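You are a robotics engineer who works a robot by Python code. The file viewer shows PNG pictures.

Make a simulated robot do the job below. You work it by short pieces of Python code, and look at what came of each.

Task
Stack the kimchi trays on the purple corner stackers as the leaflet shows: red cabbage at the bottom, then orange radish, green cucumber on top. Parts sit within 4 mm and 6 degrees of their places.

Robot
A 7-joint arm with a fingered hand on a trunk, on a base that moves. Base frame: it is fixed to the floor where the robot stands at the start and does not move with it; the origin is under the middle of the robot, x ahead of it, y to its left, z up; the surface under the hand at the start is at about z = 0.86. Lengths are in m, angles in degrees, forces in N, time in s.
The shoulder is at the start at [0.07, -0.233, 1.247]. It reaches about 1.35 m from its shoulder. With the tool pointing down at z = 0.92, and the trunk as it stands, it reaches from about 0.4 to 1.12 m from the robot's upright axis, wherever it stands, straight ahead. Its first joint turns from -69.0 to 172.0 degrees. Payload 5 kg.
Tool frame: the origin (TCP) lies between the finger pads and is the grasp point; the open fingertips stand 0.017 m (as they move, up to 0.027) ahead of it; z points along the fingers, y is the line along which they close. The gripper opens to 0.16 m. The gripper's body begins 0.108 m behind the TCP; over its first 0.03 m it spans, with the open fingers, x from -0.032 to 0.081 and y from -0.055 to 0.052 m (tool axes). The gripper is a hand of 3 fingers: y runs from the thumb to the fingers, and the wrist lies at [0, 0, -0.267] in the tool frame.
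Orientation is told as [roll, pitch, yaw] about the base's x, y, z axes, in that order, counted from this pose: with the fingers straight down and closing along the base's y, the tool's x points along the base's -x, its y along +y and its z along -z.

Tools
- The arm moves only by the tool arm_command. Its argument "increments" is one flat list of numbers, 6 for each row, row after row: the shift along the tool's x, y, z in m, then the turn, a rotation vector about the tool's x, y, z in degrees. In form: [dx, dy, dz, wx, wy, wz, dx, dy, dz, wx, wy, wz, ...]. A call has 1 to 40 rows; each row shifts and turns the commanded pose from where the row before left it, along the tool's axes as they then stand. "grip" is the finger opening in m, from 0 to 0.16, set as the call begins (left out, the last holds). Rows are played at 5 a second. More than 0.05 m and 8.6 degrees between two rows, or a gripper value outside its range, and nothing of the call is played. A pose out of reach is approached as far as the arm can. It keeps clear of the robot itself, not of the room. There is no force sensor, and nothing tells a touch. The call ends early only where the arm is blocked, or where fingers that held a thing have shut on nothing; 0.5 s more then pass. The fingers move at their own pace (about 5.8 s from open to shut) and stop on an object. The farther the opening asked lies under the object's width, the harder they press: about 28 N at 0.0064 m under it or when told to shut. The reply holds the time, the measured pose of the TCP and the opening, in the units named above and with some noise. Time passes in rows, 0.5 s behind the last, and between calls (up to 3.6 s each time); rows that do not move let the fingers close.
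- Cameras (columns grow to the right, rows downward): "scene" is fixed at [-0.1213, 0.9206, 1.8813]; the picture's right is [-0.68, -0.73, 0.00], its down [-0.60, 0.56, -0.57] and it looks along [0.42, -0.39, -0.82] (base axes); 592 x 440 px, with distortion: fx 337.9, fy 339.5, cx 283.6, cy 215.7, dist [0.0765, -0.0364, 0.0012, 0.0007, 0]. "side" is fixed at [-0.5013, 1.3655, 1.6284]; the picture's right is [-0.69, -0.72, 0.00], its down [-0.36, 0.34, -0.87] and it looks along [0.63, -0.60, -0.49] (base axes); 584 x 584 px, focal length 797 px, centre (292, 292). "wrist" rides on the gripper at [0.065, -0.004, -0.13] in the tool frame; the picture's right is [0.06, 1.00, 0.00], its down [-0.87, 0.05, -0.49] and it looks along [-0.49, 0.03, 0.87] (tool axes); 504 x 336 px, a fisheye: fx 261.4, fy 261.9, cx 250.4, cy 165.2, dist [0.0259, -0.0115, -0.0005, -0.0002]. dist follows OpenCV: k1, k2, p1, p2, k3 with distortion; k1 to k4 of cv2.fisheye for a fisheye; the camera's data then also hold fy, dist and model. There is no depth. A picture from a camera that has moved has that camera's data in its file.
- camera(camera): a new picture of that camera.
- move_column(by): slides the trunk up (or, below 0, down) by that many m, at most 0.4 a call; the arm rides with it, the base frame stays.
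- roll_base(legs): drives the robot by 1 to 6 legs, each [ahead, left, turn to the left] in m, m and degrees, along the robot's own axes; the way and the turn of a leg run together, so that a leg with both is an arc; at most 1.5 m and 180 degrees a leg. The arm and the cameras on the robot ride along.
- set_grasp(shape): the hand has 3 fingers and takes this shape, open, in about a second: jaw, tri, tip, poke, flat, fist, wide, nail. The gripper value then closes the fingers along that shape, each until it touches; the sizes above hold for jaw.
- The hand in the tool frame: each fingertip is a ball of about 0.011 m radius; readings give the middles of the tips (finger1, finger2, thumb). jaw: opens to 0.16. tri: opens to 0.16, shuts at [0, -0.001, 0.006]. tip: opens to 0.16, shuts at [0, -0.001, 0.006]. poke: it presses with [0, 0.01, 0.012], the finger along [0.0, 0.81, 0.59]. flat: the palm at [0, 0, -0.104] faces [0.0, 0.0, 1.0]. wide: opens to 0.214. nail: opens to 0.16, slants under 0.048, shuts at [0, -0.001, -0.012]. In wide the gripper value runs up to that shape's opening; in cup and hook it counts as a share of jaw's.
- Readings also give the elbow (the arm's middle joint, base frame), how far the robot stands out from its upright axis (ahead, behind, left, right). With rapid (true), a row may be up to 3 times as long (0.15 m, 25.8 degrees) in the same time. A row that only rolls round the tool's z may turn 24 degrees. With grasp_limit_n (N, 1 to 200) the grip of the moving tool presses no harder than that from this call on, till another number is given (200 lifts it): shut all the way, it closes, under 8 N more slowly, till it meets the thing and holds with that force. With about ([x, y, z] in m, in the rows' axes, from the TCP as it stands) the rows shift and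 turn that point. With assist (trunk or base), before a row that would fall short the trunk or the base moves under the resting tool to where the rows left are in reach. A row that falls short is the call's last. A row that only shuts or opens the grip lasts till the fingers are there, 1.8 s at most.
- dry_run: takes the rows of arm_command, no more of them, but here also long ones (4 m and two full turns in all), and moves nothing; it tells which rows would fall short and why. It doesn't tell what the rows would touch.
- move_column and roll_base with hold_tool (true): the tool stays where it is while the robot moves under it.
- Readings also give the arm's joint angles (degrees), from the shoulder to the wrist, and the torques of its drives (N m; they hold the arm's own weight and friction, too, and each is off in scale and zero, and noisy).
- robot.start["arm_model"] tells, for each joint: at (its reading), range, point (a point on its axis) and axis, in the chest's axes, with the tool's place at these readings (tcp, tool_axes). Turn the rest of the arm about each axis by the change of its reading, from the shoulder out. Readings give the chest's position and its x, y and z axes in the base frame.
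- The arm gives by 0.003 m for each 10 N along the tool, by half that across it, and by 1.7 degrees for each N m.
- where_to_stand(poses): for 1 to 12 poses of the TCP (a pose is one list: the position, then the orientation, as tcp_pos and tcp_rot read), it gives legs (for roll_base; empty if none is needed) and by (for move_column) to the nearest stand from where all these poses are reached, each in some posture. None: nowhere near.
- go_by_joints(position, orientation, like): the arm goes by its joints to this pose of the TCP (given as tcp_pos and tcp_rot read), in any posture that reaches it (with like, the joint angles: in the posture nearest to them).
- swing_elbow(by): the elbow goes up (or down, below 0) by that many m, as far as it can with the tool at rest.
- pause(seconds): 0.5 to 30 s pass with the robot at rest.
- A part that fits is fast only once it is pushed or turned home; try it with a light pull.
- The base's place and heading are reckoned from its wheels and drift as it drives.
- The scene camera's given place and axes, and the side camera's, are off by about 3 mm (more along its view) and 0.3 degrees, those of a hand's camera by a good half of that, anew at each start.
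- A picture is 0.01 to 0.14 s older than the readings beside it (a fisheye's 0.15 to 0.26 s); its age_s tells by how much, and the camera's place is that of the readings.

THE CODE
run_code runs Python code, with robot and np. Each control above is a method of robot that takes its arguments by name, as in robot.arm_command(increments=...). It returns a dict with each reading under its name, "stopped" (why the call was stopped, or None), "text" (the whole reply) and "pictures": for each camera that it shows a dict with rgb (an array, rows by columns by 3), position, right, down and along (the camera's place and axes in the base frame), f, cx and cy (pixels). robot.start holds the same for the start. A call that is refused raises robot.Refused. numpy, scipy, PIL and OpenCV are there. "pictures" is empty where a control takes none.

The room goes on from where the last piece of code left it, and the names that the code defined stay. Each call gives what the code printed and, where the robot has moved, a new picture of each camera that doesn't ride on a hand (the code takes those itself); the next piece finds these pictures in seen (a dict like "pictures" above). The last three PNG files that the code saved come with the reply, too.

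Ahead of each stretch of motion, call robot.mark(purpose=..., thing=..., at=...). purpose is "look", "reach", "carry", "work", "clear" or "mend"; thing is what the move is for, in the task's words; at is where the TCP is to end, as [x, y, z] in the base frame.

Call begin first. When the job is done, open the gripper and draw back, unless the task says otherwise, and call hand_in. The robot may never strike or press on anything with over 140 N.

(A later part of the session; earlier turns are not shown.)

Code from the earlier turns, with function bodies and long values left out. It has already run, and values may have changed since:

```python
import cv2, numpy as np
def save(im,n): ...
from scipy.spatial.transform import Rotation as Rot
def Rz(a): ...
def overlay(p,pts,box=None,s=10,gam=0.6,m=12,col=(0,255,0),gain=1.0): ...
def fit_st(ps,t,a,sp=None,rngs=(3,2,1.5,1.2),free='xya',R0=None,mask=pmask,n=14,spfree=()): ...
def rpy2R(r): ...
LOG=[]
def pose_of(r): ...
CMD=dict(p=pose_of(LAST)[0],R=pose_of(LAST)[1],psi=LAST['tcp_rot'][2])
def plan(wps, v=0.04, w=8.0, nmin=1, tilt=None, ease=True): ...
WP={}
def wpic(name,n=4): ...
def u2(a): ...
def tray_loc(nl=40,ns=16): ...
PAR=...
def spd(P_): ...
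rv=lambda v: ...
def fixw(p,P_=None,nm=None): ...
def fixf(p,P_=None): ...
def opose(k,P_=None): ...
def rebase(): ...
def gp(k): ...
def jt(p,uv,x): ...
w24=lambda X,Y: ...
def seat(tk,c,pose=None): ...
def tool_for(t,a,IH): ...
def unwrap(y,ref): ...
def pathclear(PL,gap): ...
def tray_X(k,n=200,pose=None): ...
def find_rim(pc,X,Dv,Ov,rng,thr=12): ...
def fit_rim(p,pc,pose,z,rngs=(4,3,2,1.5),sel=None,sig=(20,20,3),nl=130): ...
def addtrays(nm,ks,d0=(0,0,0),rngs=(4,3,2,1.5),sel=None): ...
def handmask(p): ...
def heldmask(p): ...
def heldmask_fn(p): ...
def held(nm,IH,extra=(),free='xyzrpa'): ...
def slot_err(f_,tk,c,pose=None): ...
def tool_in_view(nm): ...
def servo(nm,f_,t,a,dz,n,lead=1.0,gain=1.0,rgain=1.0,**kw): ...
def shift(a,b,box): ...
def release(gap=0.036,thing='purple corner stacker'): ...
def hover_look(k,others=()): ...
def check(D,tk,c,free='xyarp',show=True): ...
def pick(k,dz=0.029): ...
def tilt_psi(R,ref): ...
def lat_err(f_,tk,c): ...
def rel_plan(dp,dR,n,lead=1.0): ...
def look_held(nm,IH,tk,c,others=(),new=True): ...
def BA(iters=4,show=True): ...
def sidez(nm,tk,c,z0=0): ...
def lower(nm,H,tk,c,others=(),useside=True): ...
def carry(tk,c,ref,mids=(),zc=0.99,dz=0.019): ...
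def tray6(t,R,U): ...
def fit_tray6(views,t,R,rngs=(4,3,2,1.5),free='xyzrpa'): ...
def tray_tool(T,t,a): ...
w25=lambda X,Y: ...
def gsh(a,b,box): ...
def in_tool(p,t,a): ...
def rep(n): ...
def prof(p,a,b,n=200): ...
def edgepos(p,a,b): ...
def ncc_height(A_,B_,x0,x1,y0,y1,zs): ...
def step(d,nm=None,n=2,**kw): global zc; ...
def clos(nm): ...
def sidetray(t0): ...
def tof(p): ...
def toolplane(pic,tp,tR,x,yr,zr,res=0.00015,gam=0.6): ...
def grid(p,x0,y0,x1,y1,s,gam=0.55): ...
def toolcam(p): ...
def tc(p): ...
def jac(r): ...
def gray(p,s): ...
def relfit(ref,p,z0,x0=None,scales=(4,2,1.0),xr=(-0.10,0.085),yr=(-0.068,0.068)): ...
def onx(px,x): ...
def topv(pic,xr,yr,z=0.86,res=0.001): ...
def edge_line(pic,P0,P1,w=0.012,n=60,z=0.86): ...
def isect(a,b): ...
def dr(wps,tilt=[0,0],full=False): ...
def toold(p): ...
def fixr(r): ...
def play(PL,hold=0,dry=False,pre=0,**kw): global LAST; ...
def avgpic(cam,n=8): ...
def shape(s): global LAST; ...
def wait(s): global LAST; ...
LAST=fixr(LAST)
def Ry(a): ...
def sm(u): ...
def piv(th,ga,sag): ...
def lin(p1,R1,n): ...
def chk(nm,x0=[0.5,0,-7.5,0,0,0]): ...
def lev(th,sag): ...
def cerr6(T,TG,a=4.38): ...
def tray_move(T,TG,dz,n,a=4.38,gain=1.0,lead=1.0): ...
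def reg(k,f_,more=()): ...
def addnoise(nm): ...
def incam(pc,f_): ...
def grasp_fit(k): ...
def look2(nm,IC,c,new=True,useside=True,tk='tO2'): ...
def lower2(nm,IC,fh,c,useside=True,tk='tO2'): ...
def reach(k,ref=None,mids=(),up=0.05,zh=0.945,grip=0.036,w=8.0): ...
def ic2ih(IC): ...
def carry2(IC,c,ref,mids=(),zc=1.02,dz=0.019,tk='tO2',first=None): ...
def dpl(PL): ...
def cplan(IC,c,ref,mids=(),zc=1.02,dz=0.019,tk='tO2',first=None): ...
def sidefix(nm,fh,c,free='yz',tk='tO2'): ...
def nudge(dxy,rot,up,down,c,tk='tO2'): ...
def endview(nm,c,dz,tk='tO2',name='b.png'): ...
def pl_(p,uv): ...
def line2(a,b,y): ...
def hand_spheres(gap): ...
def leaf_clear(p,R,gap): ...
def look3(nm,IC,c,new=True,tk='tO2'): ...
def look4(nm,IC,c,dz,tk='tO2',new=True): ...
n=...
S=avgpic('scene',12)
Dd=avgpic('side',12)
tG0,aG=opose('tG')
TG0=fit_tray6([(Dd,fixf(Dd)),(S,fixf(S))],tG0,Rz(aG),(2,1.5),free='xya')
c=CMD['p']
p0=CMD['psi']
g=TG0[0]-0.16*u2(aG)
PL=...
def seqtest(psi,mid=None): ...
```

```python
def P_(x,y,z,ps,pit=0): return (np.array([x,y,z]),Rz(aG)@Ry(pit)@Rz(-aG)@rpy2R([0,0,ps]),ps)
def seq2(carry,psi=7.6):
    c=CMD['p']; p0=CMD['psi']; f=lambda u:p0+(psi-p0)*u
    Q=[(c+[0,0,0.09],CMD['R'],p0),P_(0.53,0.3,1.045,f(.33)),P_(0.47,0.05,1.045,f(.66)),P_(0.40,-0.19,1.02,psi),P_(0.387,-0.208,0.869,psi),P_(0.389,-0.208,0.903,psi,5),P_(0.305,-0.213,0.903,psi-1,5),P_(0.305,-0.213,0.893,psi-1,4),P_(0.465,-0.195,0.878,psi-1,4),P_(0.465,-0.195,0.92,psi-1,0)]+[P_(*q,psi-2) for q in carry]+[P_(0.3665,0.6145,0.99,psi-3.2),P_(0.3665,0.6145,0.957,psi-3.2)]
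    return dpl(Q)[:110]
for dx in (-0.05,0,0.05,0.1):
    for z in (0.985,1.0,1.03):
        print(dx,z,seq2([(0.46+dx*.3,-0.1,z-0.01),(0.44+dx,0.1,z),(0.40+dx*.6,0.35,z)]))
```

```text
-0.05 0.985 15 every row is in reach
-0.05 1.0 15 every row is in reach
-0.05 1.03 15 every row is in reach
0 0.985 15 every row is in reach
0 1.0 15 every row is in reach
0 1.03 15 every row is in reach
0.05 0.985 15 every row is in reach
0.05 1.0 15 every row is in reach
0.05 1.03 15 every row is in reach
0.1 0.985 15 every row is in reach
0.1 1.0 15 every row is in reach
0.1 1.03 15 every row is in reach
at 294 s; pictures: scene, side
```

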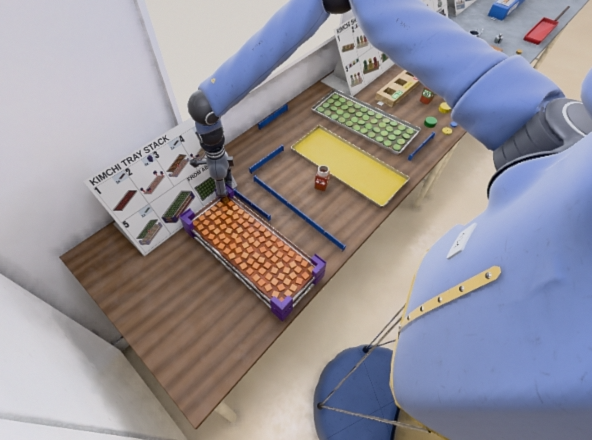

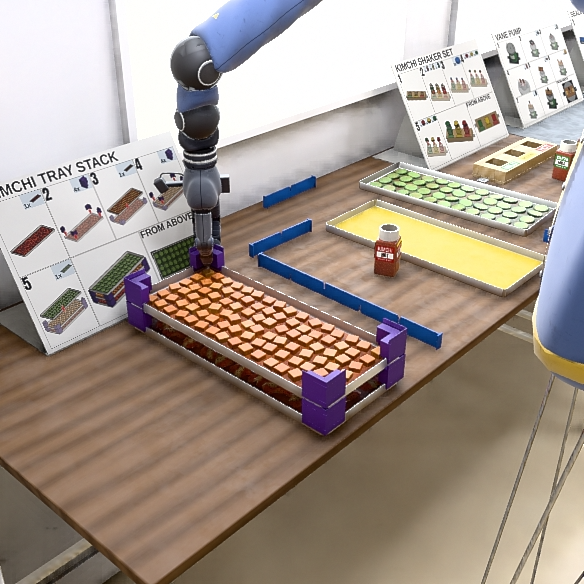

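```python
release(0.034)
rebase(); c=CMD['p']; p0=CMD['psi']; g=TG0[0]-0.155*u2(aG)
PL=plan([[c[0],c[1],c[2]+0.05,p0],[c[0]-0.01,c[1]-0.01,1.045,p0],[0.44,-0.08,1.05,45],[g[0],g[1],1.0,aG],[g[0],g[1],0.935,aG]],v=0.045,tilt=[0,0])
cl=min(leaf_clear(p,R,min(0.16,0.034+0.0056*(i+3)))[0] for i,(p,R,ps) in enumerate(PL)); print(len(PL),cl); assert cl>0.015
robot.mark(purpose='reach',thing='green cucumber tray',at=[g[0],g[1],0.869]); play(PL,grip=0.16,grasp_limit_n=200)
shape('wide')
p=wpic('G2_h',6); S=avgpic('scene',10); Dd=avgpic('side',12)
pose,o,rms=fit_rim(p,fixw(p),[TG0[0][0],TG0[0][1],aG],0.8802,(8,6,4,3,2,1.5)); print(pose,len(o[0]),rms)
U,_=tray_loc(60,25); save(overlay(fixw(p),tray6(np.r_[pose[:2],0.8606],Rz(pose[2]),U),box=(0,0,504,336),s=2.5,gam=0.8),'a.png')
ims=[check(Dd,'tO2',c_,'xyzarp') for c_ in ('FL','NL','NR','FR')]; save(np.vstack([np.hstack(ims[:2]),np.hstack(ims[2:])]),'b.png')
```

```text
t 296.0 stop None pos [0.5933, 0.5462, 0.9492] rot [1.8, -0.9, -129.94] gap 0.0352 
  err mm [ 2.1  0.3 -0.9] q [101.9, 31.0, -130.4, 91.4, -57.2, 7.9, -149.3] 
  tq [67.17, -6.75, 13.15, 0.11, 0.39, -0.53, -0.37] tips [[0.0152, 0.0269, 0.0053], [-0.0155, 0.0268, 0.0061], [0.0, -0.0299, 0.0037]] chest [-0.2551, 0.4847, 1.4663]
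33 0.0245
t 303.7 stop None pos [0.3945, -0.2074, 0.9324] rot [0.1, -0.3, 7.96] gap 0.1593 
  err mm [ 2.4 -0.2 -2.6] q [86.5, 103.3, -108.9, 95.0, -67.4, -1.4, 4.8] 
  tq [5.03, -0.91, 14.69, 2.35, 0.5, -0.56, -0.31] tips [[0.0147, 0.0912, 0.007], [-0.0143, 0.091, 0.0059], [0.0002, -0.0916, 0.0056]] chest [-0.2606, 0.4789, 1.4683]
t 304.6 wide 0.2121 [0.3944, -0.2075, 0.9324]
[ 0.5438 -0.1781  7.6655] 134 0.08368913558915109
FL slot err mm (corner, legx end, legy end; seat axes) [[-14.2, 11.3, -9.9], [-14.2, 11.5, -10.3], [-14.5, 11.3, -10.0]] rot [-0.1   0.56  0.36] rms 0.23
NL slot err mm (corner, legx end, legy end; seat axes) [[4.8, 3.5, -3.3], [4.8, 4.6, -3.4], [3.8, 3.5, -3.5]] rot [-0.31  0.15  1.51] rms 0.22
NR slot err mm (corner, legx end, legy end; seat axes) [[0.2, 2.0, 1.2], [0.2, 1.9, 1.3], [0.3, 1.9, 0.5]] rot [-0.99 -0.06 -0.14] rms 0.31
FR slot err mm (corner, legx end, legy end; seat axes) [[-7.7, -9.0, -5.9], [-7.7, -8.9, -6.1], [-7.8, -9.0, -6.0]] rot [-0.21  0.4   0.15] rms 0.22
at 305 s; pictures: scene, side, a.png, b.png
```

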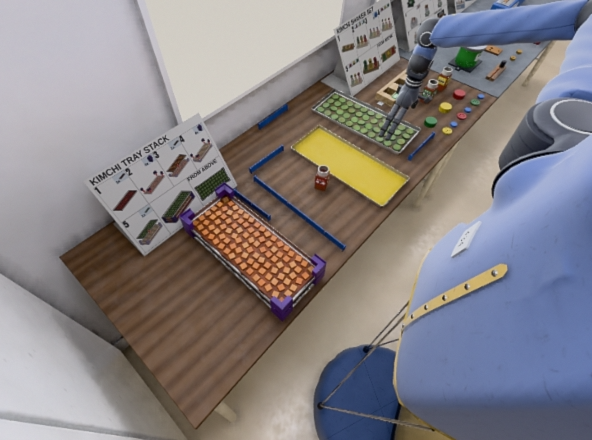

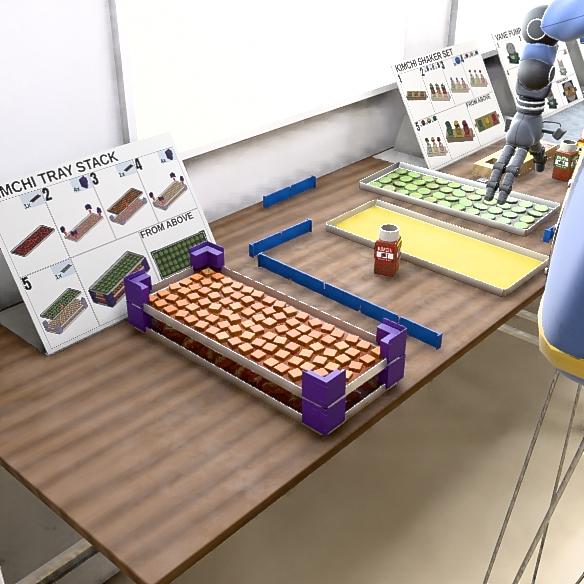

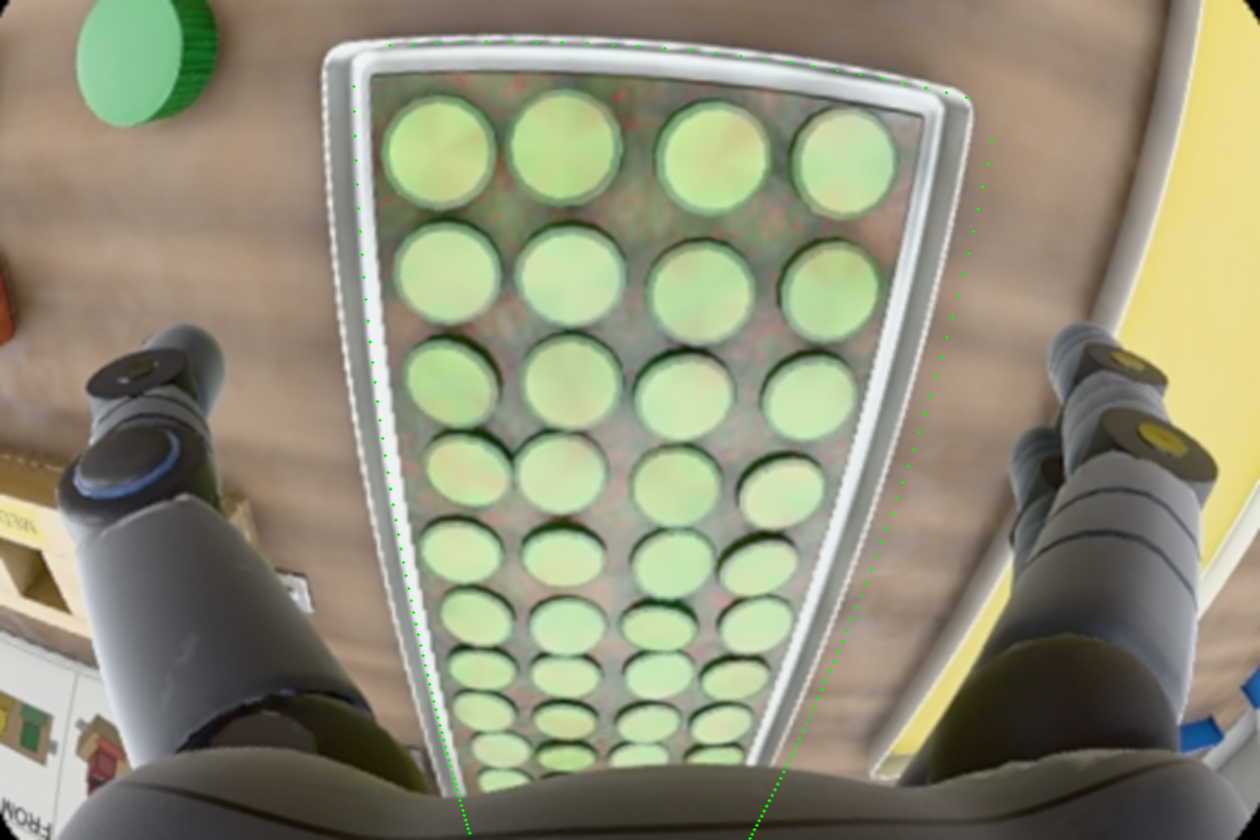

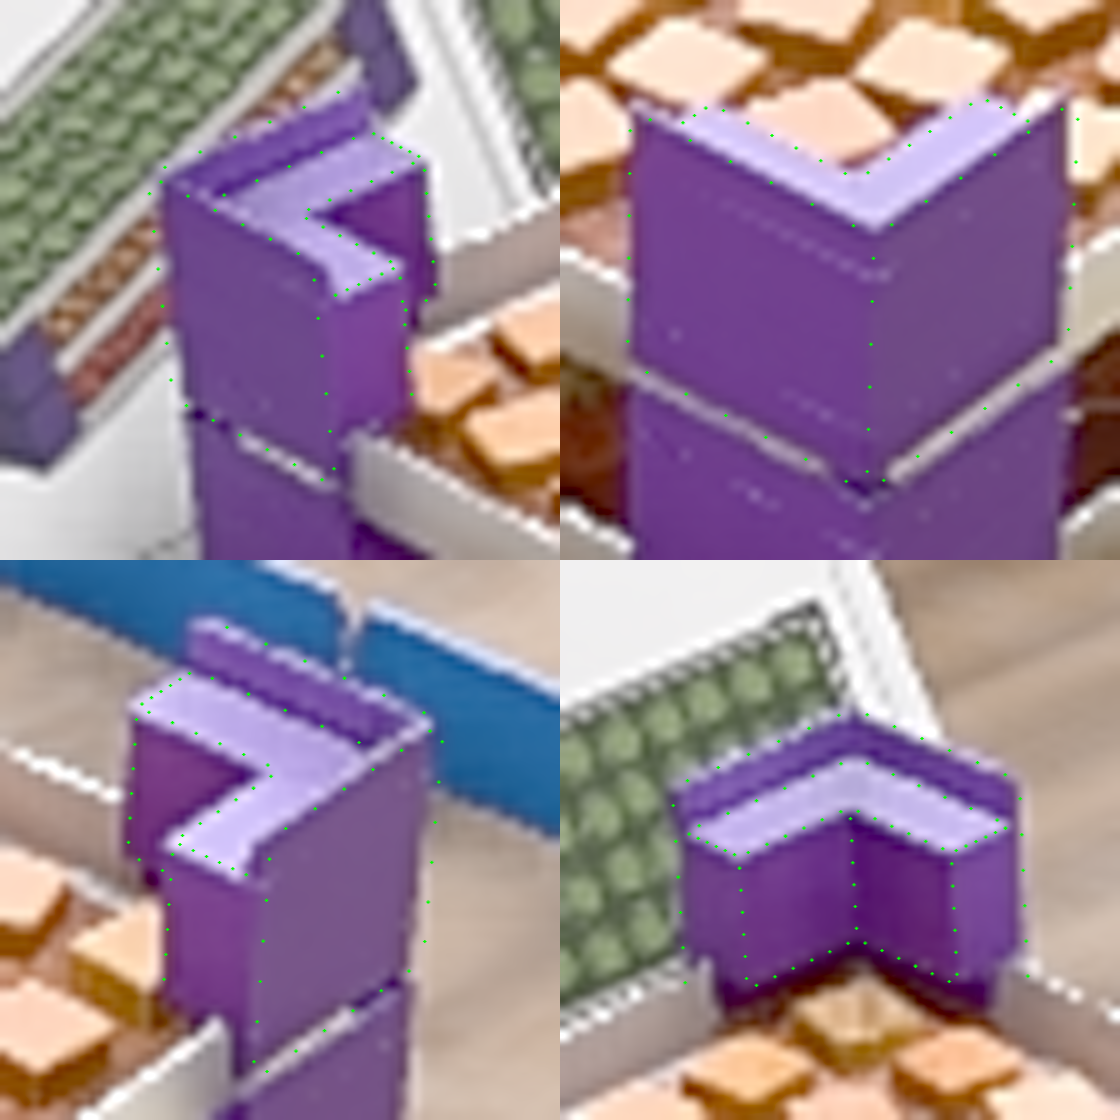

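```python
p=WP['G2_h']
pose,o,rms=fit_rim(p,fixw(p),[0.545,-0.187,7.6],0.8802,(3,2,1.5)); print(pose,len(o[0]),rms)
Tw=fit_tray6([(p,fixw(p))],np.r_[pose[:2],0.8606],Rz(pose[2]),(2,1.5,1.2))
U,_=tray_loc(60,25); save(overlay(fixw(p),tray6(*Tw,U),box=(0,0,504,336),s=2.5,gam=0.8),'a.png')
for c_ in ('FL','NL','NR','FR'): check(Dd,'tO2',c_,'xya')
for c_ in ('FL','NL','NR','FR'):
    t,a=seat('tO2',c_); f_=fit_st([fixf(Dd),fixf(S)],t,a,spd(PAR),(2,1.5,1.2,1.2),free='xyza',n=20); slot_err(f_,'tO2',c_)
print('jar px', [ (z,) for z in ()])
ph=WP['H_h']; 
save(np.hstack([topv(fixw(ph,None,'H_h'),(0.2,0.45),(-0.42,-0.08),z=0.889,res=0.0005),topv(fixf(S),(0.2,0.45),(-0.42,-0.08),z=0.889,res=0.0005)]),'b.png')
save(np.hstack([topv(fixw(p),(0.25,0.65),(-0.45,0.0),z=0.8606,res=0.0006),topv(fixw(p),(0.25,0.65),(-0.45,0.0),z=0.895,res=0.0006)]),'c.png')
S_L2,D_L2=S,Dd
```

```text
[ 0.545  -0.187   7.6709] 52 0.12607552847141057
tray [ 544.1 -187.6  860.7] [0.64 0.08 7.64] n [168] rms 0.09
FL slot err mm (corner, legx end, legy end; seat axes) [[1.3, 0.4, 0.0], [1.3, 0.6, 0.0], [1.1, 0.4, 0.0]] rot [0.   0.   0.19] rms 0.27
NL slot err mm (corner, legx end, legy end; seat axes) [[1.4, 0.7, 0.0], [1.4, 1.9, 0.0], [0.2, 0.7, 0.0]] rot [0.   0.   1.73] rms 0.24
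NR slot err mm (corner, legx end, legy end; seat axes) [[0.9, 1.3, 0.0], [0.9, 1.2, 0.0], [1.0, 1.3, 0.0]] rot [ 0.    0.   -0.12] rms 0.34
FR slot err mm (corner, legx end, legy end; seat axes) [[0.4, 0.2, 0.0], [0.4, 0.2, 0.0], [0.4, 0.2, 0.0]] rot [0.   0.   0.11] rms 0.24
FL slot err mm (corner, legx end, legy end; seat axes) [[2.9, -0.8, 0.9], [2.9, -0.0, 0.9], [2.1, -0.8, 0.9]] rot [0.   0.   1.08] rms 0.32
NL slot err mm (corner, legx end, legy end; seat axes) [[0.8, 0.4, 0.5], [0.8, 1.5, 0.5], [-0.4, 0.4, 0.5]] rot [0.   0.   1.65] rms 0.27
NR slot err mm (corner, legx end, legy end; seat axes) [[0.3, 2.4, 0.7], [0.3, 2.3, 0.7], [0.3, 2.4, 0.7]] rot [ 0.    0.   -0.01] rms 0.34
FR slot err mm (corner, legx end, legy end; seat axes) [[1.8, 1.8, 1.1], [1.8, 1.6, 1.1], [1.9, 1.8, 1.1]] rot [ 0.    0.   -0.22] rms 0.28
jar px []
at 305 s; pictures: a.png, b.png, c.png
```

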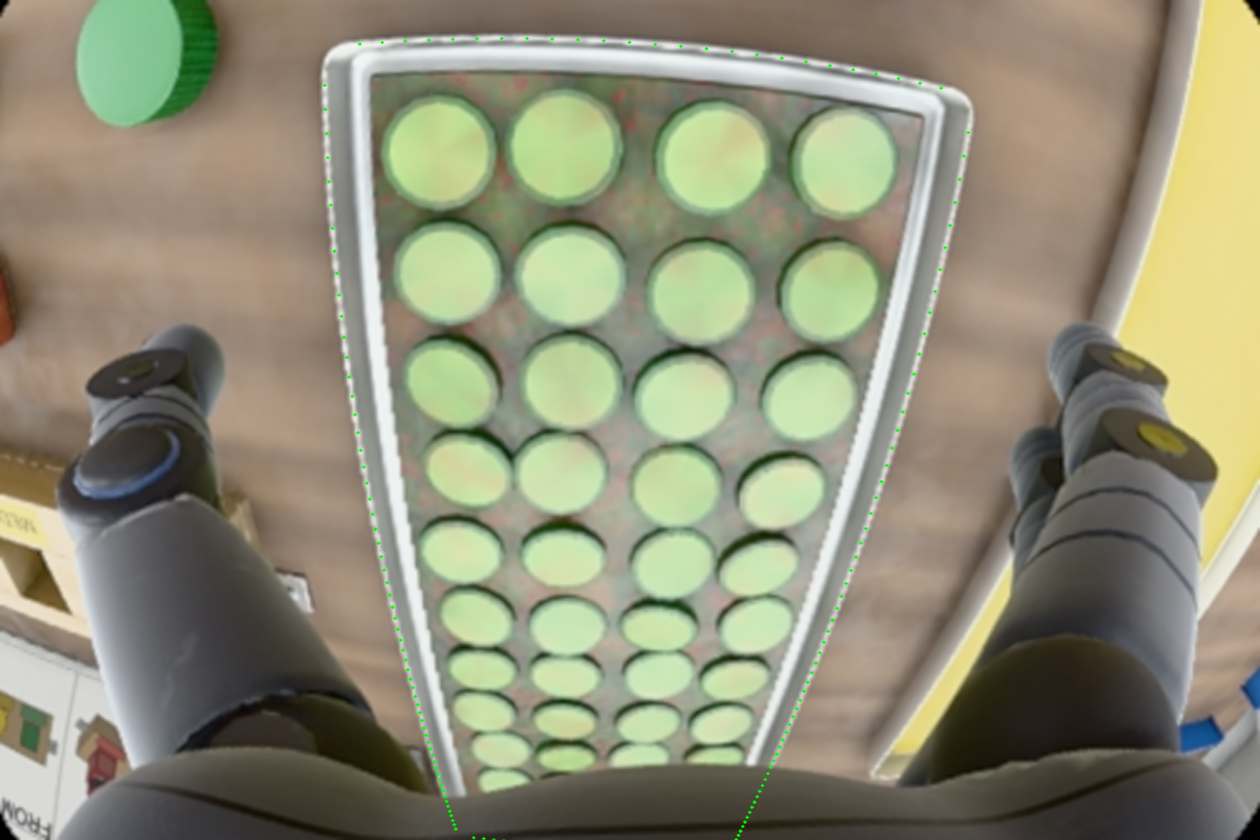

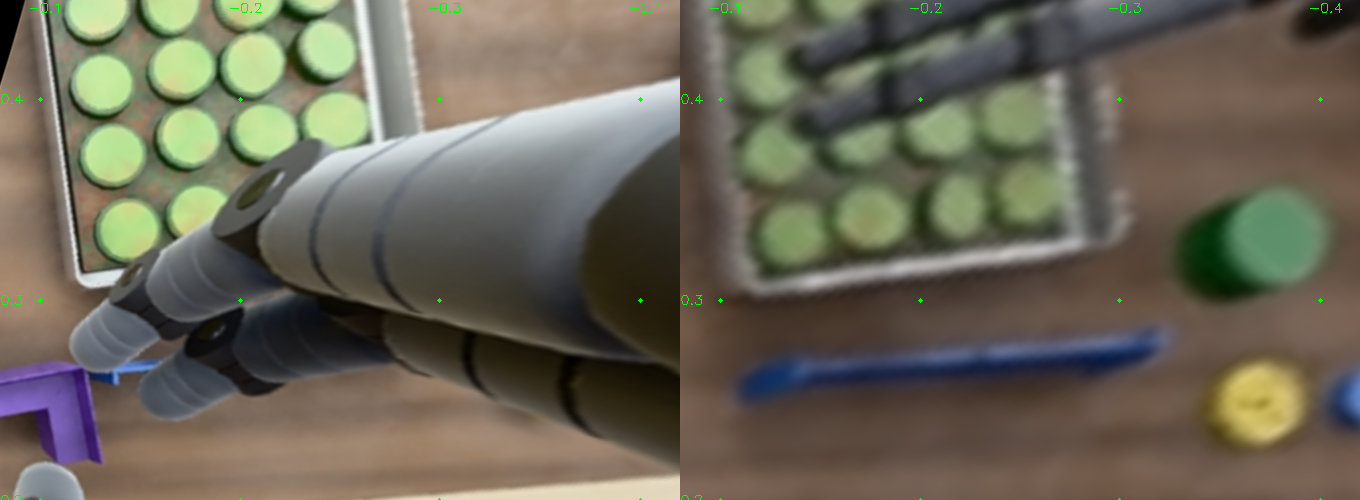

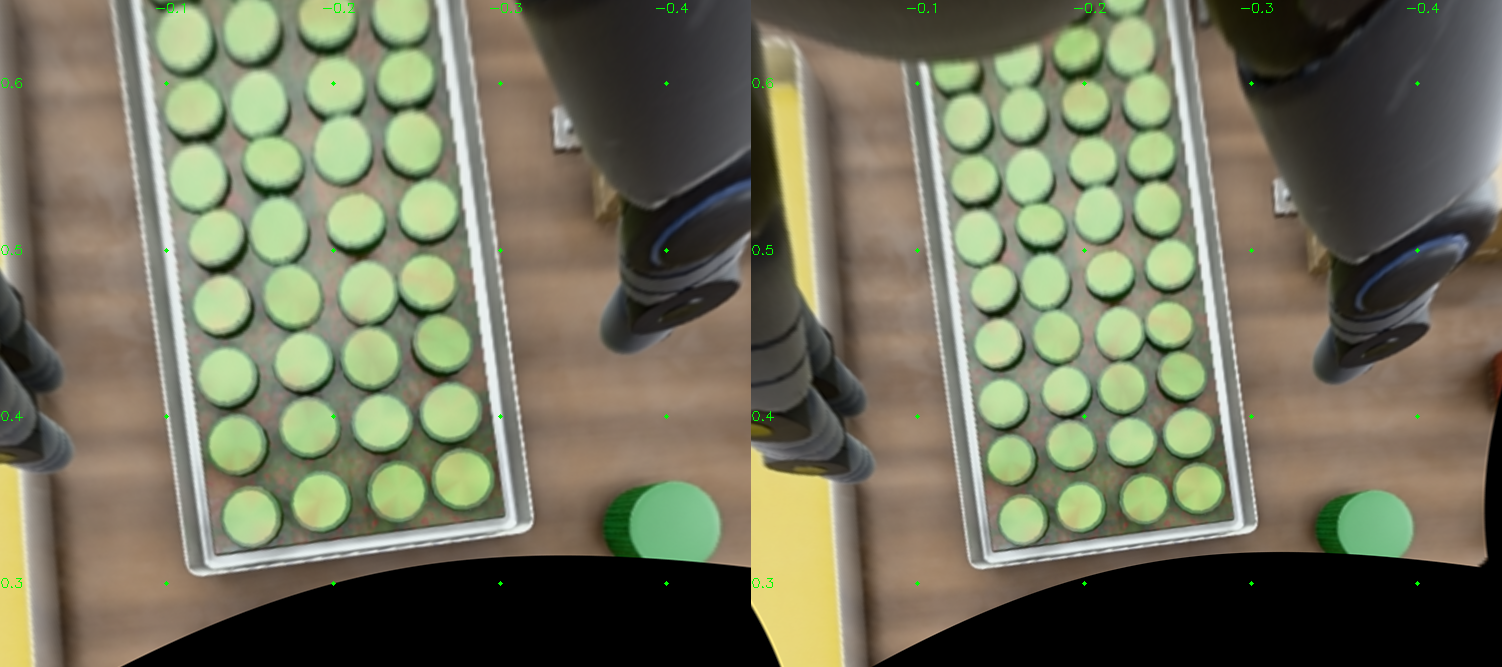

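```python
aG=7.65; cG=np.array([0.5445,-0.1873,0.8606]); g=cG-0.152*u2(aG)
rebase(); R1=Rz(aG)@rv([0.45,0,0])@Rz(-aG)@rpy2R([0,0,aG])
robot.mark(purpose='reach',thing='green cucumber tray',at=[g[0],g[1],0.8695])
play(lin(np.r_[g[:2],0.8697],R1,7),grip=0.204)
p=wpic('G2_d',4); Tw=fit_tray6([(p,fixw(p))],cG,Rz(aG),(2.5,2,1.5,1.2)); print('hand in tray',np.round(Tw[1].T@(p['tp']-Tw[0])*1e3,1))
U,_=tray_loc(60,25); save(overlay(fixw(p),tray6(*Tw,U),box=(0,0,504,336),s=2.5,gam=0.8),'a.png')
```

```text
t 306.3 stop None pos [0.3942, -0.2053, 0.87] rot [0.5, 0.2, 7.26] gap 0.2034 
  err mm [0.3 2.2 0.3] q [82.8, 99.6, -114.6, 91.8, -58.3, 0.5, 6.0] 
  tq [8.25, 3.14, 13.79, 2.44, 0.49, -0.58, -0.35] tips [[0.0149, 0.1121, -0.0083], [-0.015, 0.1124, -0.0086], [0.0008, -0.1133, -0.0098]] chest [-0.2602, 0.4789, 1.4683]
tray [ 543.  -186.3  857.7] [ 0.38 -0.    7.75] n [111] rms 0.09
hand in tray [-150.     1.4   12.3]
at 306 s; pictures: scene, side, a.png
```

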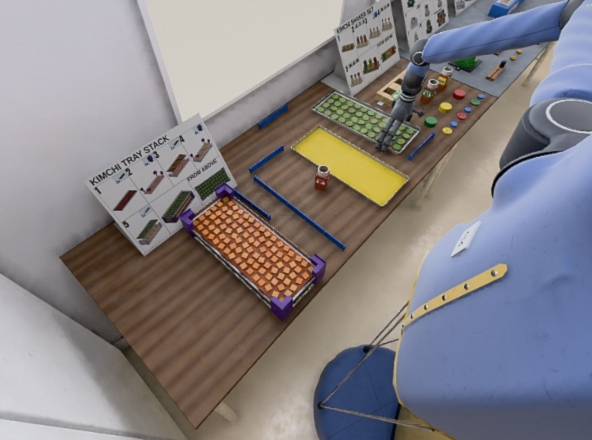

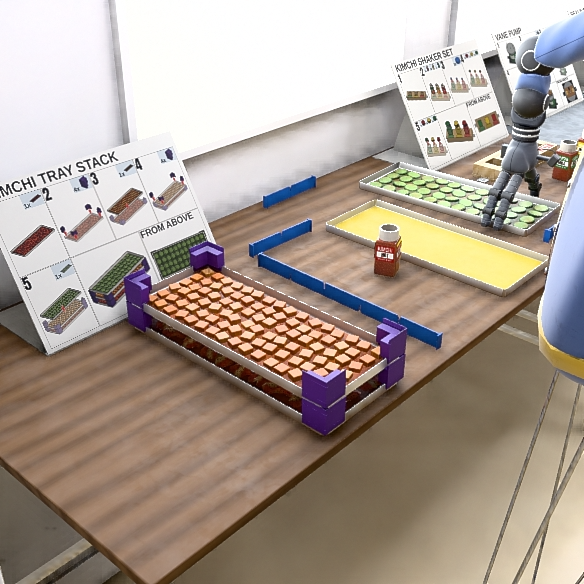

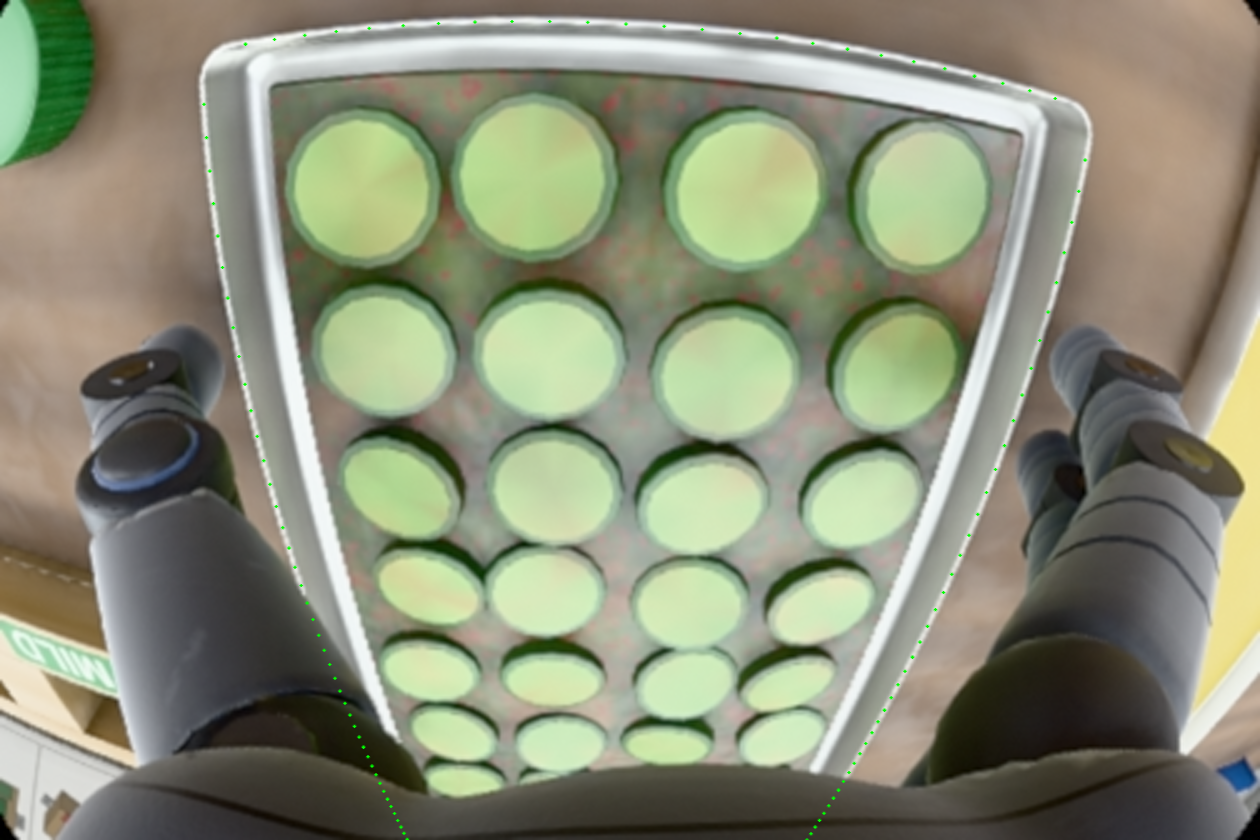

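```python
p=wpic('G2_d',6); Tw=fit_tray6([(p,fixw(p))],*Tw,(2.5,2,1.5,1.2)); print('hand in tray',np.round(Tw[1].T@(p['tp']-Tw[0])*1e3,1))
for nm in ['E_s','K0','K1','K2','K3','K4','K5','K6','K7','K8','K9']:
    q=WP[nm]; R0=q['tR']@np.diag([1,-1,-1]); x0=0.145 if q['tp'][0]>0.45 else 0.0; z0=0.009 if x0 else 0.003
    try:
        T=fit_tray6([(q,fixw(q))],q['tp']-R0@[x0,0,z0],R0,(3,2.5,2,1.5,1.2)); print('  ',nm,np.round(q['tp'],4),np.round(q['tips'][:,1:].ravel()*1e3),'hand in tray',np.round(T[1].T@(q['tp']-T[0])*1e3,1),np.round(Rot.from_matrix(T[1].T@R0).as_rotvec(degrees=True),2))
    except Exception as e: print(nm,e)
```

```text
tray [ 543.  -186.4  857.7] [ 0.41 -0.01  7.74] n [111] rms 0.09
hand in tray [-150.     1.4   12.3]
tray [347.7 897.3 885.4] [ 0.44 -5.97 11.8 ] n [59] rms 0.08
   E_s [0.4871 0.9272 0.9088] [ 104.   -4.  105.   -2. -105.   -4.] hand in tray [144.2   0.9   8.5] [-0.7  -0.23  0.36]
tray [348.7 898.8 883.3] [ 0.89 -5.88 11.82] n [73] rms 0.19
   K0 [0.3477 0.8988 0.8855] [ 119.  -12.  120.  -12. -119.  -15.] hand in tray [-0.7  0.3  2.3] [-0.92 -0.63 -0.26]
tray [348.3 898.6 883.1] [ 0.04 -5.99 11.8 ] n [54] rms 0.11
   K1 [0.3479 0.8988 0.8857] [ 111.   -7.  112.   -8. -112.   -9.] hand in tray [-0.1  0.2  2.6] [-0.07 -0.41 -0.23]
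tray [348.1 899.1 883.8] [-0.71 -6.02 11.78] n [47] rms 0.07
   K2 [0.3478 0.8994 0.8861] [ 105.   -3.  106.   -4. -107.   -5.] hand in tray [-0.   0.3  2.4] [ 0.37 -0.38 -0.32]
tray [346.8 899.  885.3] [ 0.44 -5.71 11.95] n [49] rms 0.08
   K3 [0.3465 0.8983 0.8887] [ 105.   -3.  104.   -3. -107.   -5.] hand in tray [-0.1 -0.6  3.4] [-0.57  0.41 -0.29]
tray [346.9 899.7 886.3] [ 0.73 -5.43 11.88] n [50] rms 0.06
   K4 [0.3468 0.8987 0.8888] [ 105.   -3.  104.   -3. -107.   -5.] hand in tray [-0.  -0.9  2.6] [-0.75  0.43 -0.23]
tray [346.9 899.7 886.3] [ 0.72 -5.45 11.9 ] n [50] rms 0.06
   K5 [0.3468 0.8987 0.8888] [ 105.   -3.  104.   -3. -107.   -5.] hand in tray [-0.  -0.9  2.6] [-0.75  0.45 -0.24]
tray [365.3 615.  934.8] [0.8  0.23 4.34] n [44] rms 0.07
   K6 [0.3653 0.6146 0.9384] [ 105.   -3.  104.   -3. -106.   -5.] hand in tray [-0.1 -0.4  3.6] [-0.5  -0.03 -0.28]
tray [367.  614.9 921.4] [-0.04  0.09  4.34] n [45] rms 0.13
   K7 [0.3671 0.6141 0.9236] [ 105.   -3.  104.   -3. -106.   -5.] hand in tray [ 0.  -0.8  2.2] [-0.56  0.21 -0.17]
tray [367.7 614.7 908.4] [-0.36  0.07  4.34] n [49] rms 0.08
   K8 [0.3678 0.6145 0.9109] [ 105.   -4.  106.   -4. -106.   -5.] hand in tray [ 0.  -0.2  2.5] [-0.14  0.13 -0.18]
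tray [366.8 615.1 908.3] [-0.75 -0.01  4.32] n [68] rms 0.2
   K9 [0.3676 0.6143 0.907 ] [ 117.  -11.  119.  -12. -117.  -14.] hand in tray [ 0.8 -0.8 -1.3] [ 0.15  0.31 -0.15]
at 306 s; pictures: none, as the robot has not moved
```

```python
play(rel_plan(np.array([0,-0.001,-0.0036]),Rz(0.35),2))
play([],hold=1,grip=0.17,grasp_limit_n=200)
def wtray(nm,T,n=4,rng=(2.5,2,1.5,1.2)):
    p=wpic(nm,n); T=fit_tray6([(p,fixw(p))],*T,rng); R0=p['tR']@np.diag([-1,1,-1])
    print('hand in tray',np.round(T[1].T@(p['tp']-T[0])*1e3,1),np.round(Rot.from_matrix(T[1].T@R0).as_rotvec(degrees=True),2))
    U,_=tray_loc(60,25); save(overlay(fixw(p),tray6(*T,U),box=(0,0,504,336),s=2.5,gam=0.8),'a.png'); return T
Tw=wtray('G2_g',Tw)
```

```text
t 306.9 stop None pos [0.392, -0.2075, 0.8657] rot [0.7, 0.4, 7.86] gap 0.2034 
  err mm [-2.2 -1.2 -0.7] q [82.5, 99.4, -114.9, 91.5, -57.8, 0.7, 5.5] 
  tq [8.68, 3.37, 13.67, 2.31, 0.59, -0.58, -0.37] tips [[0.0149, 0.1121, -0.0083], [-0.0147, 0.1131, -0.0082], [0.0008, -0.1133, -0.0098]] chest [-0.2602, 0.4789, 1.4683]
t 308.1 stop None pos [0.3931, -0.2083, 0.8668] rot [0.3, 0.2, 7.76] gap 0.1923 
  err mm [-1.1 -2.   0.4] q [82.5, 99.5, -114.7, 91.6, -57.9, 0.4, 5.5] 
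  tq [6.96, 2.76, 12.59, 2.02, 0.68, -0.76, -0.34] tips [[0.0143, 0.1049, -0.0031], [-0.0154, 0.105, -0.0042], [-0.0001, -0.1053, -0.0042]] chest [-0.2596, 0.4785, 1.4665]
tray [ 543.  -185.7  858.3] [1.03 0.11 7.73] n [31] rms 0.06
hand in tray [-151.6   -2.     8.3] [-0.73  0.09  0.03]
at 308 s; pictures: scene, side, a.png
```

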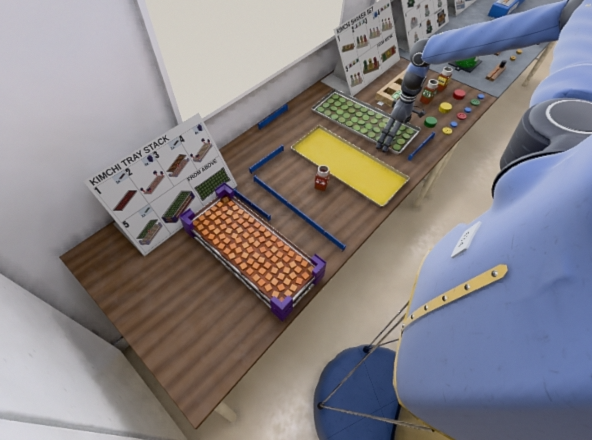

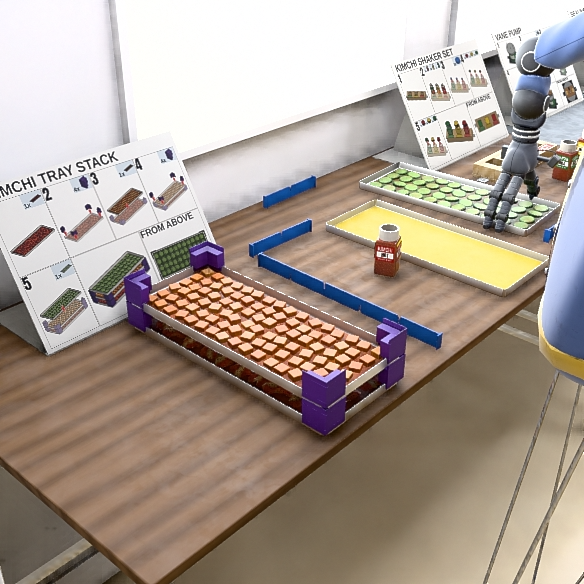

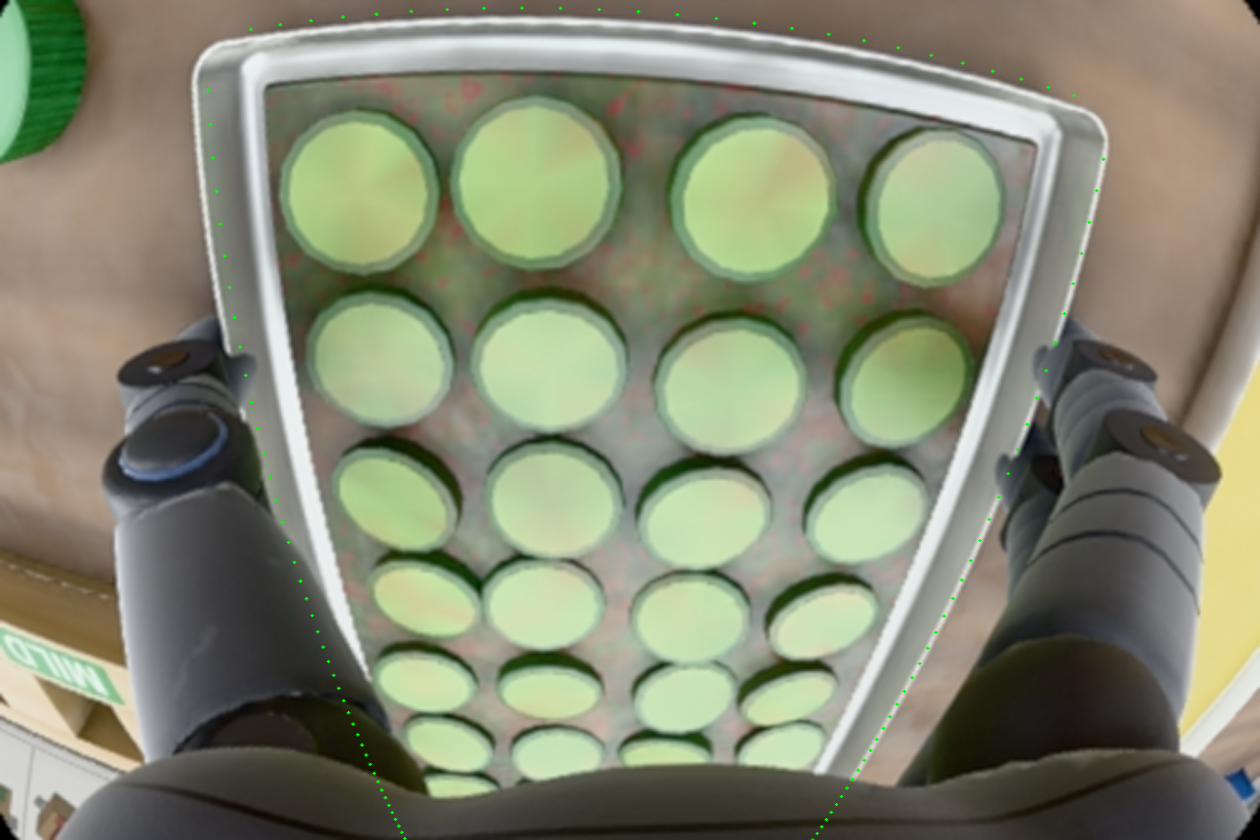

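```python
def tray_from_hand(h):
    p,R=pose_of(LAST); R0=R@np.diag([-1,1,-1]); return (p-R0@np.array(h),R0)
Tw=wtray('G2_g',tray_from_hand([-0.1495,-0.0005,0.0085]),rng=(3,2.5,2,1.5,1.2))
HG=Tw[1].T@(WP['G2_g']['tp']-Tw[0])
assert abs(HG[2]-0.0085)<0.0016
rebase(); pH,RH,psH=CMD['p'].copy(),CMD['R'].copy(),CMD['psi']; uG=u2(aG)
NF=pH+uG*(0.2265-HG[0])-[0,0,HG[2]]
def pivG(th,pull,sag):
    Rr=Rz(aG)@Ry(th)@Rz(-aG); return (NF+Rr@(pH-NF)-uG*pull+[0,0,sag],Rr@RH,psH)
n=8; PL=[pivG(5.2*sm(i/n),0.0,0.002*min(1,i/2)) for i in range(1,n+1)]
print(np.round([q[0] for q in PL],4))
assert PL[-1][0][2]>0.9
robot.mark(purpose='carry',thing='green cucumber tray',at=pivG(3.8,0.076,0)[0].tolist()); play(PL)
Tw=wtray('G2_l',tray_from_hand(HG),rng=(3,2.5,2,1.5,1.2)); Ts=sidetray((Tw[0]+[0.002,0,0.002],Tw[1]))
```

```text
tray [ 541.1 -187.7  861. ] [ 0.46 -0.02  7.63] n [41] rms 0.07
hand in tray [-149.4   -0.7    5.9] [-0.16  0.22  0.13]
Traceback (most recent call last):
  File "code153", line 5, in <module>
    assert abs(HG[2]-0.0085)<0.0016
           ^^^^^^^^^^^^^^^^^^^^^^^^
AssertionError
at 308 s; pictures: a.png
```

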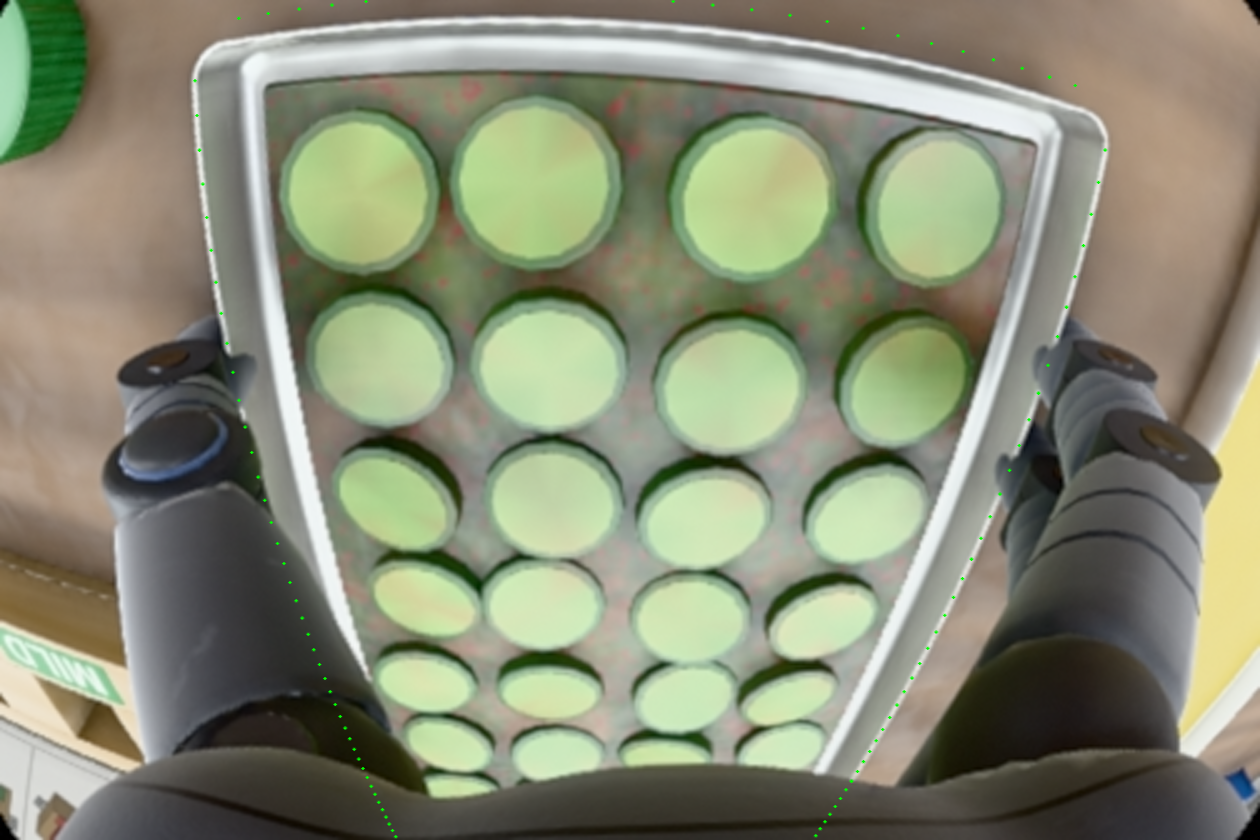

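```python
Tw=wtray('G2_g',tray_from_hand([-0.1535,-0.0007,0.006]),rng=(3,2.5,2,1.5,1.2))
HG=Tw[1].T@(WP['G2_g']['tp']-Tw[0])
assert 0.004<HG[2]<0.0095
rebase(); pH,RH,psH=CMD['p'].copy(),CMD['R'].copy(),CMD['psi']; uG=u2(aG)
NF=pH+uG*(0.2265-HG[0])-[0,0,0.008]
def pivG(th,pull,sag):
    Rr=Rz(aG)@Ry(th)@Rz(-aG); return (NF+Rr@(pH-NF)-uG*pull+[0,0,sag],Rr@RH,psH)
n=8; PL=[pivG(5.2*sm(i/n),0.0,0.002*min(1,i/2)) for i in range(1,n+1)]
print(np.round([q[0] for q in PL],4))
assert PL[-1][0][2]>0.9
robot.mark(purpose='carry',thing='green cucumber tray',at=pivG(3.8,0.076,0)[0].tolist()); play(PL)
Tw=wtray('G2_l',tray_from_hand(HG),rng=(3,2.5,2,1.5,1.2)); Ts=sidetray((Tw[0]+[0.001,0,0.002],Tw[1]))
print(relfit(WP['G2_g'],WP['G2_l'],-0.003,xr=(-0.1,0.055)))
```

```text
tray [ 546.  -186.7  860.9] [0.2  0.01 7.65] n [79] rms 0.07
hand in tray [-154.4   -1.     5.9] [0.1  0.19 0.11]
[[ 0.3931 -0.2083  0.8693]
 [ 0.3933 -0.2083  0.8742]
 [ 0.3935 -0.2082  0.8797]
 [ 0.3938 -0.2082  0.8861]
 [ 0.3943 -0.2081  0.8924]
 [ 0.3948 -0.2081  0.8979]
 [ 0.3952 -0.208   0.9018]
 [ 0.3954 -0.208   0.9033]]
t 310.4 stop None pos [0.396, -0.2068, 0.9] rot [0.4, 5.2, 7.86] gap 0.1923 
  err mm [ 0.6  1.2 -3.3] q [82.7, 98.2, -109.8, 90.2, -67.9, 1.4, 5.6] 
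  tq [11.33, 4.36, 15.47, 2.06, -0.36, -0.3, -0.39] tips [[0.0148, 0.1058, -0.0026], [-0.0154, 0.105, -0.0042], [-0.0001, -0.1053, -0.0042]] chest [-0.2575, 0.478, 1.4672]
tray [ 550.5 -201.3  884.4] [16.54  5.21  7.85] n [57] rms 0.5
hand in tray [-154.6   15.5   -3. ] [-16.14  -0.     0.01]
    tray [ 570.9 -198.9  879.7] [17.75  1.21 21.35] hand-tray [-174.9   -7.9   20.3]
(array([ 0.0151, -0.0497,  0.3895,  0.0603,  0.0883, -0.0006]), np.float32(0.02254132))
at 310 s; pictures: scene, side, a.png
```

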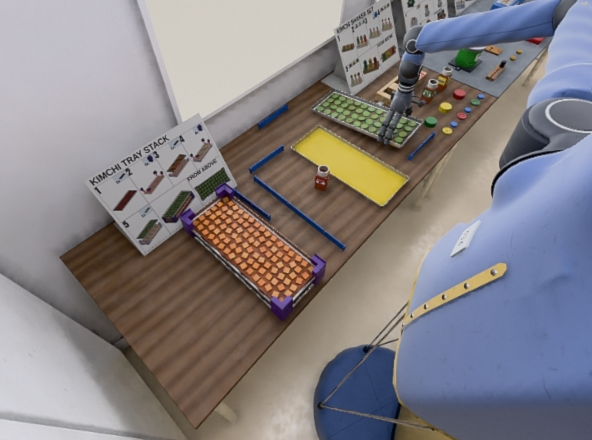

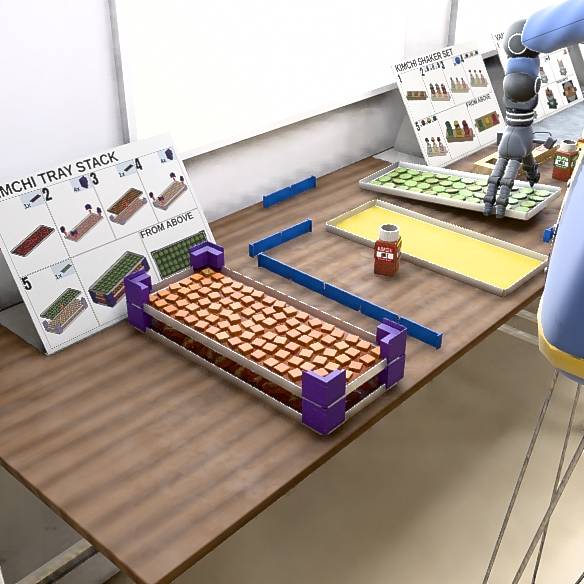

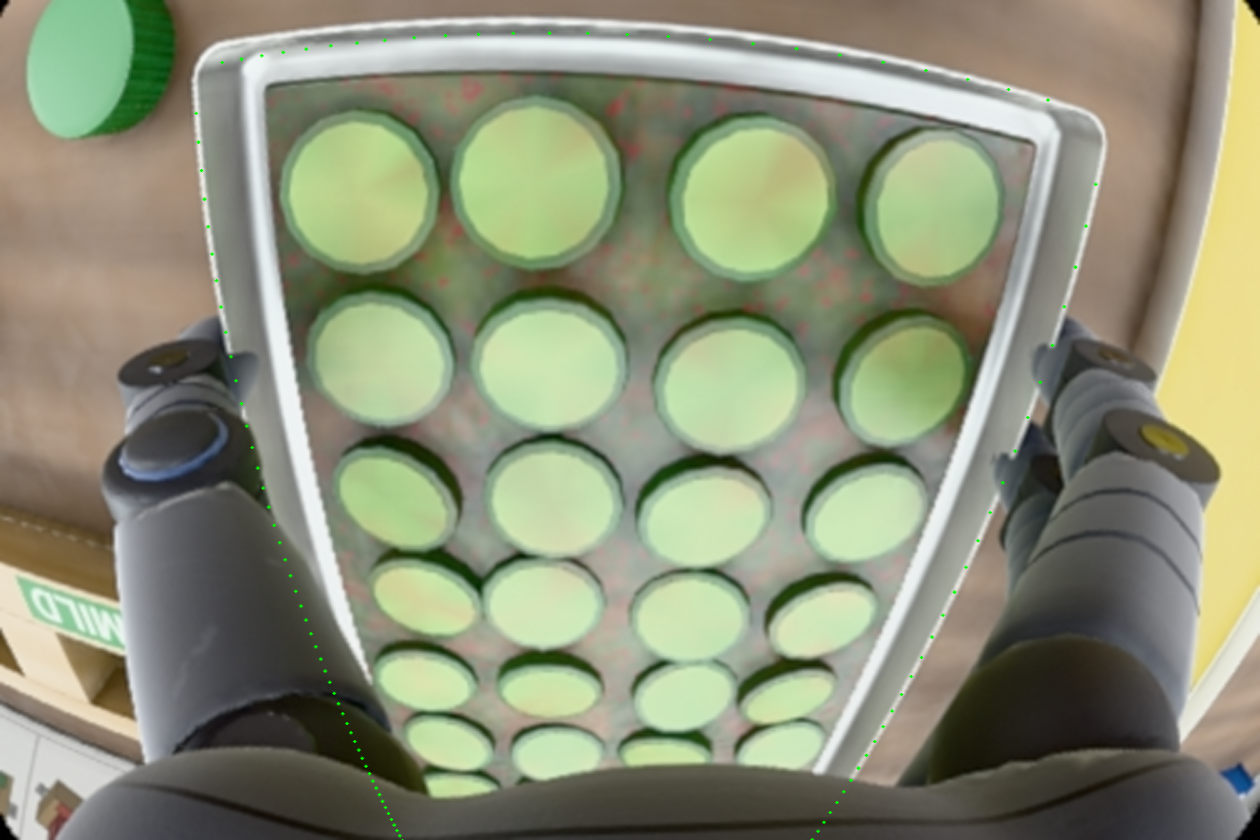

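```python
def ftray(T,n=6,rng=(2,1.5,1.2),free='xyzrpa'):
    global S,Dd
    S=avgpic('scene',n); Dd=avgpic('side',n); T=fit_tray6([(Dd,fixf(Dd)),(S,fixf(S))],*T,rng,free)
    c=np.array([[1,1,0],[-1,1,0],[-1,-1,0],[1,-1,0]])*PAR['td']*0.5e-3; print('bottom corners FL,NL,NR,FR',np.round((c@T[1].T+T[0])*1e3,1).tolist()); return T
HG[2]=0.0063
Ts=ftray(tray_from_hand(HG))
U,_=tray_loc(40,18); dv=np.array([[0.264,-0.135,0.889],[0.281,-0.322,0.889],[0.264,-0.135,0.8606]])
save(overlay(fixf(S),np.vstack([tray6(*Ts,U),dv]),box=(300,70,460,180),s=7,gam=0.8),'a.png'); save(overlay(fixf(Dd),np.vstack([tray6(*Ts,U),dv]),box=(345,140,584,260),s=5,gam=0.9),'b.png')
```

```text
tray [ 547.3 -187.4  880. ] [-0.23  5.08  7.46] n [236, 227] rms 0.22
bottom corners FL,NL,NR,FR [[758.8, -64.7, 859.5], [311.2, -123.3, 899.6], [335.7, -310.1, 900.4], [783.4, -251.5, 860.3]]
at 310 s; pictures: a.png, b.png
```

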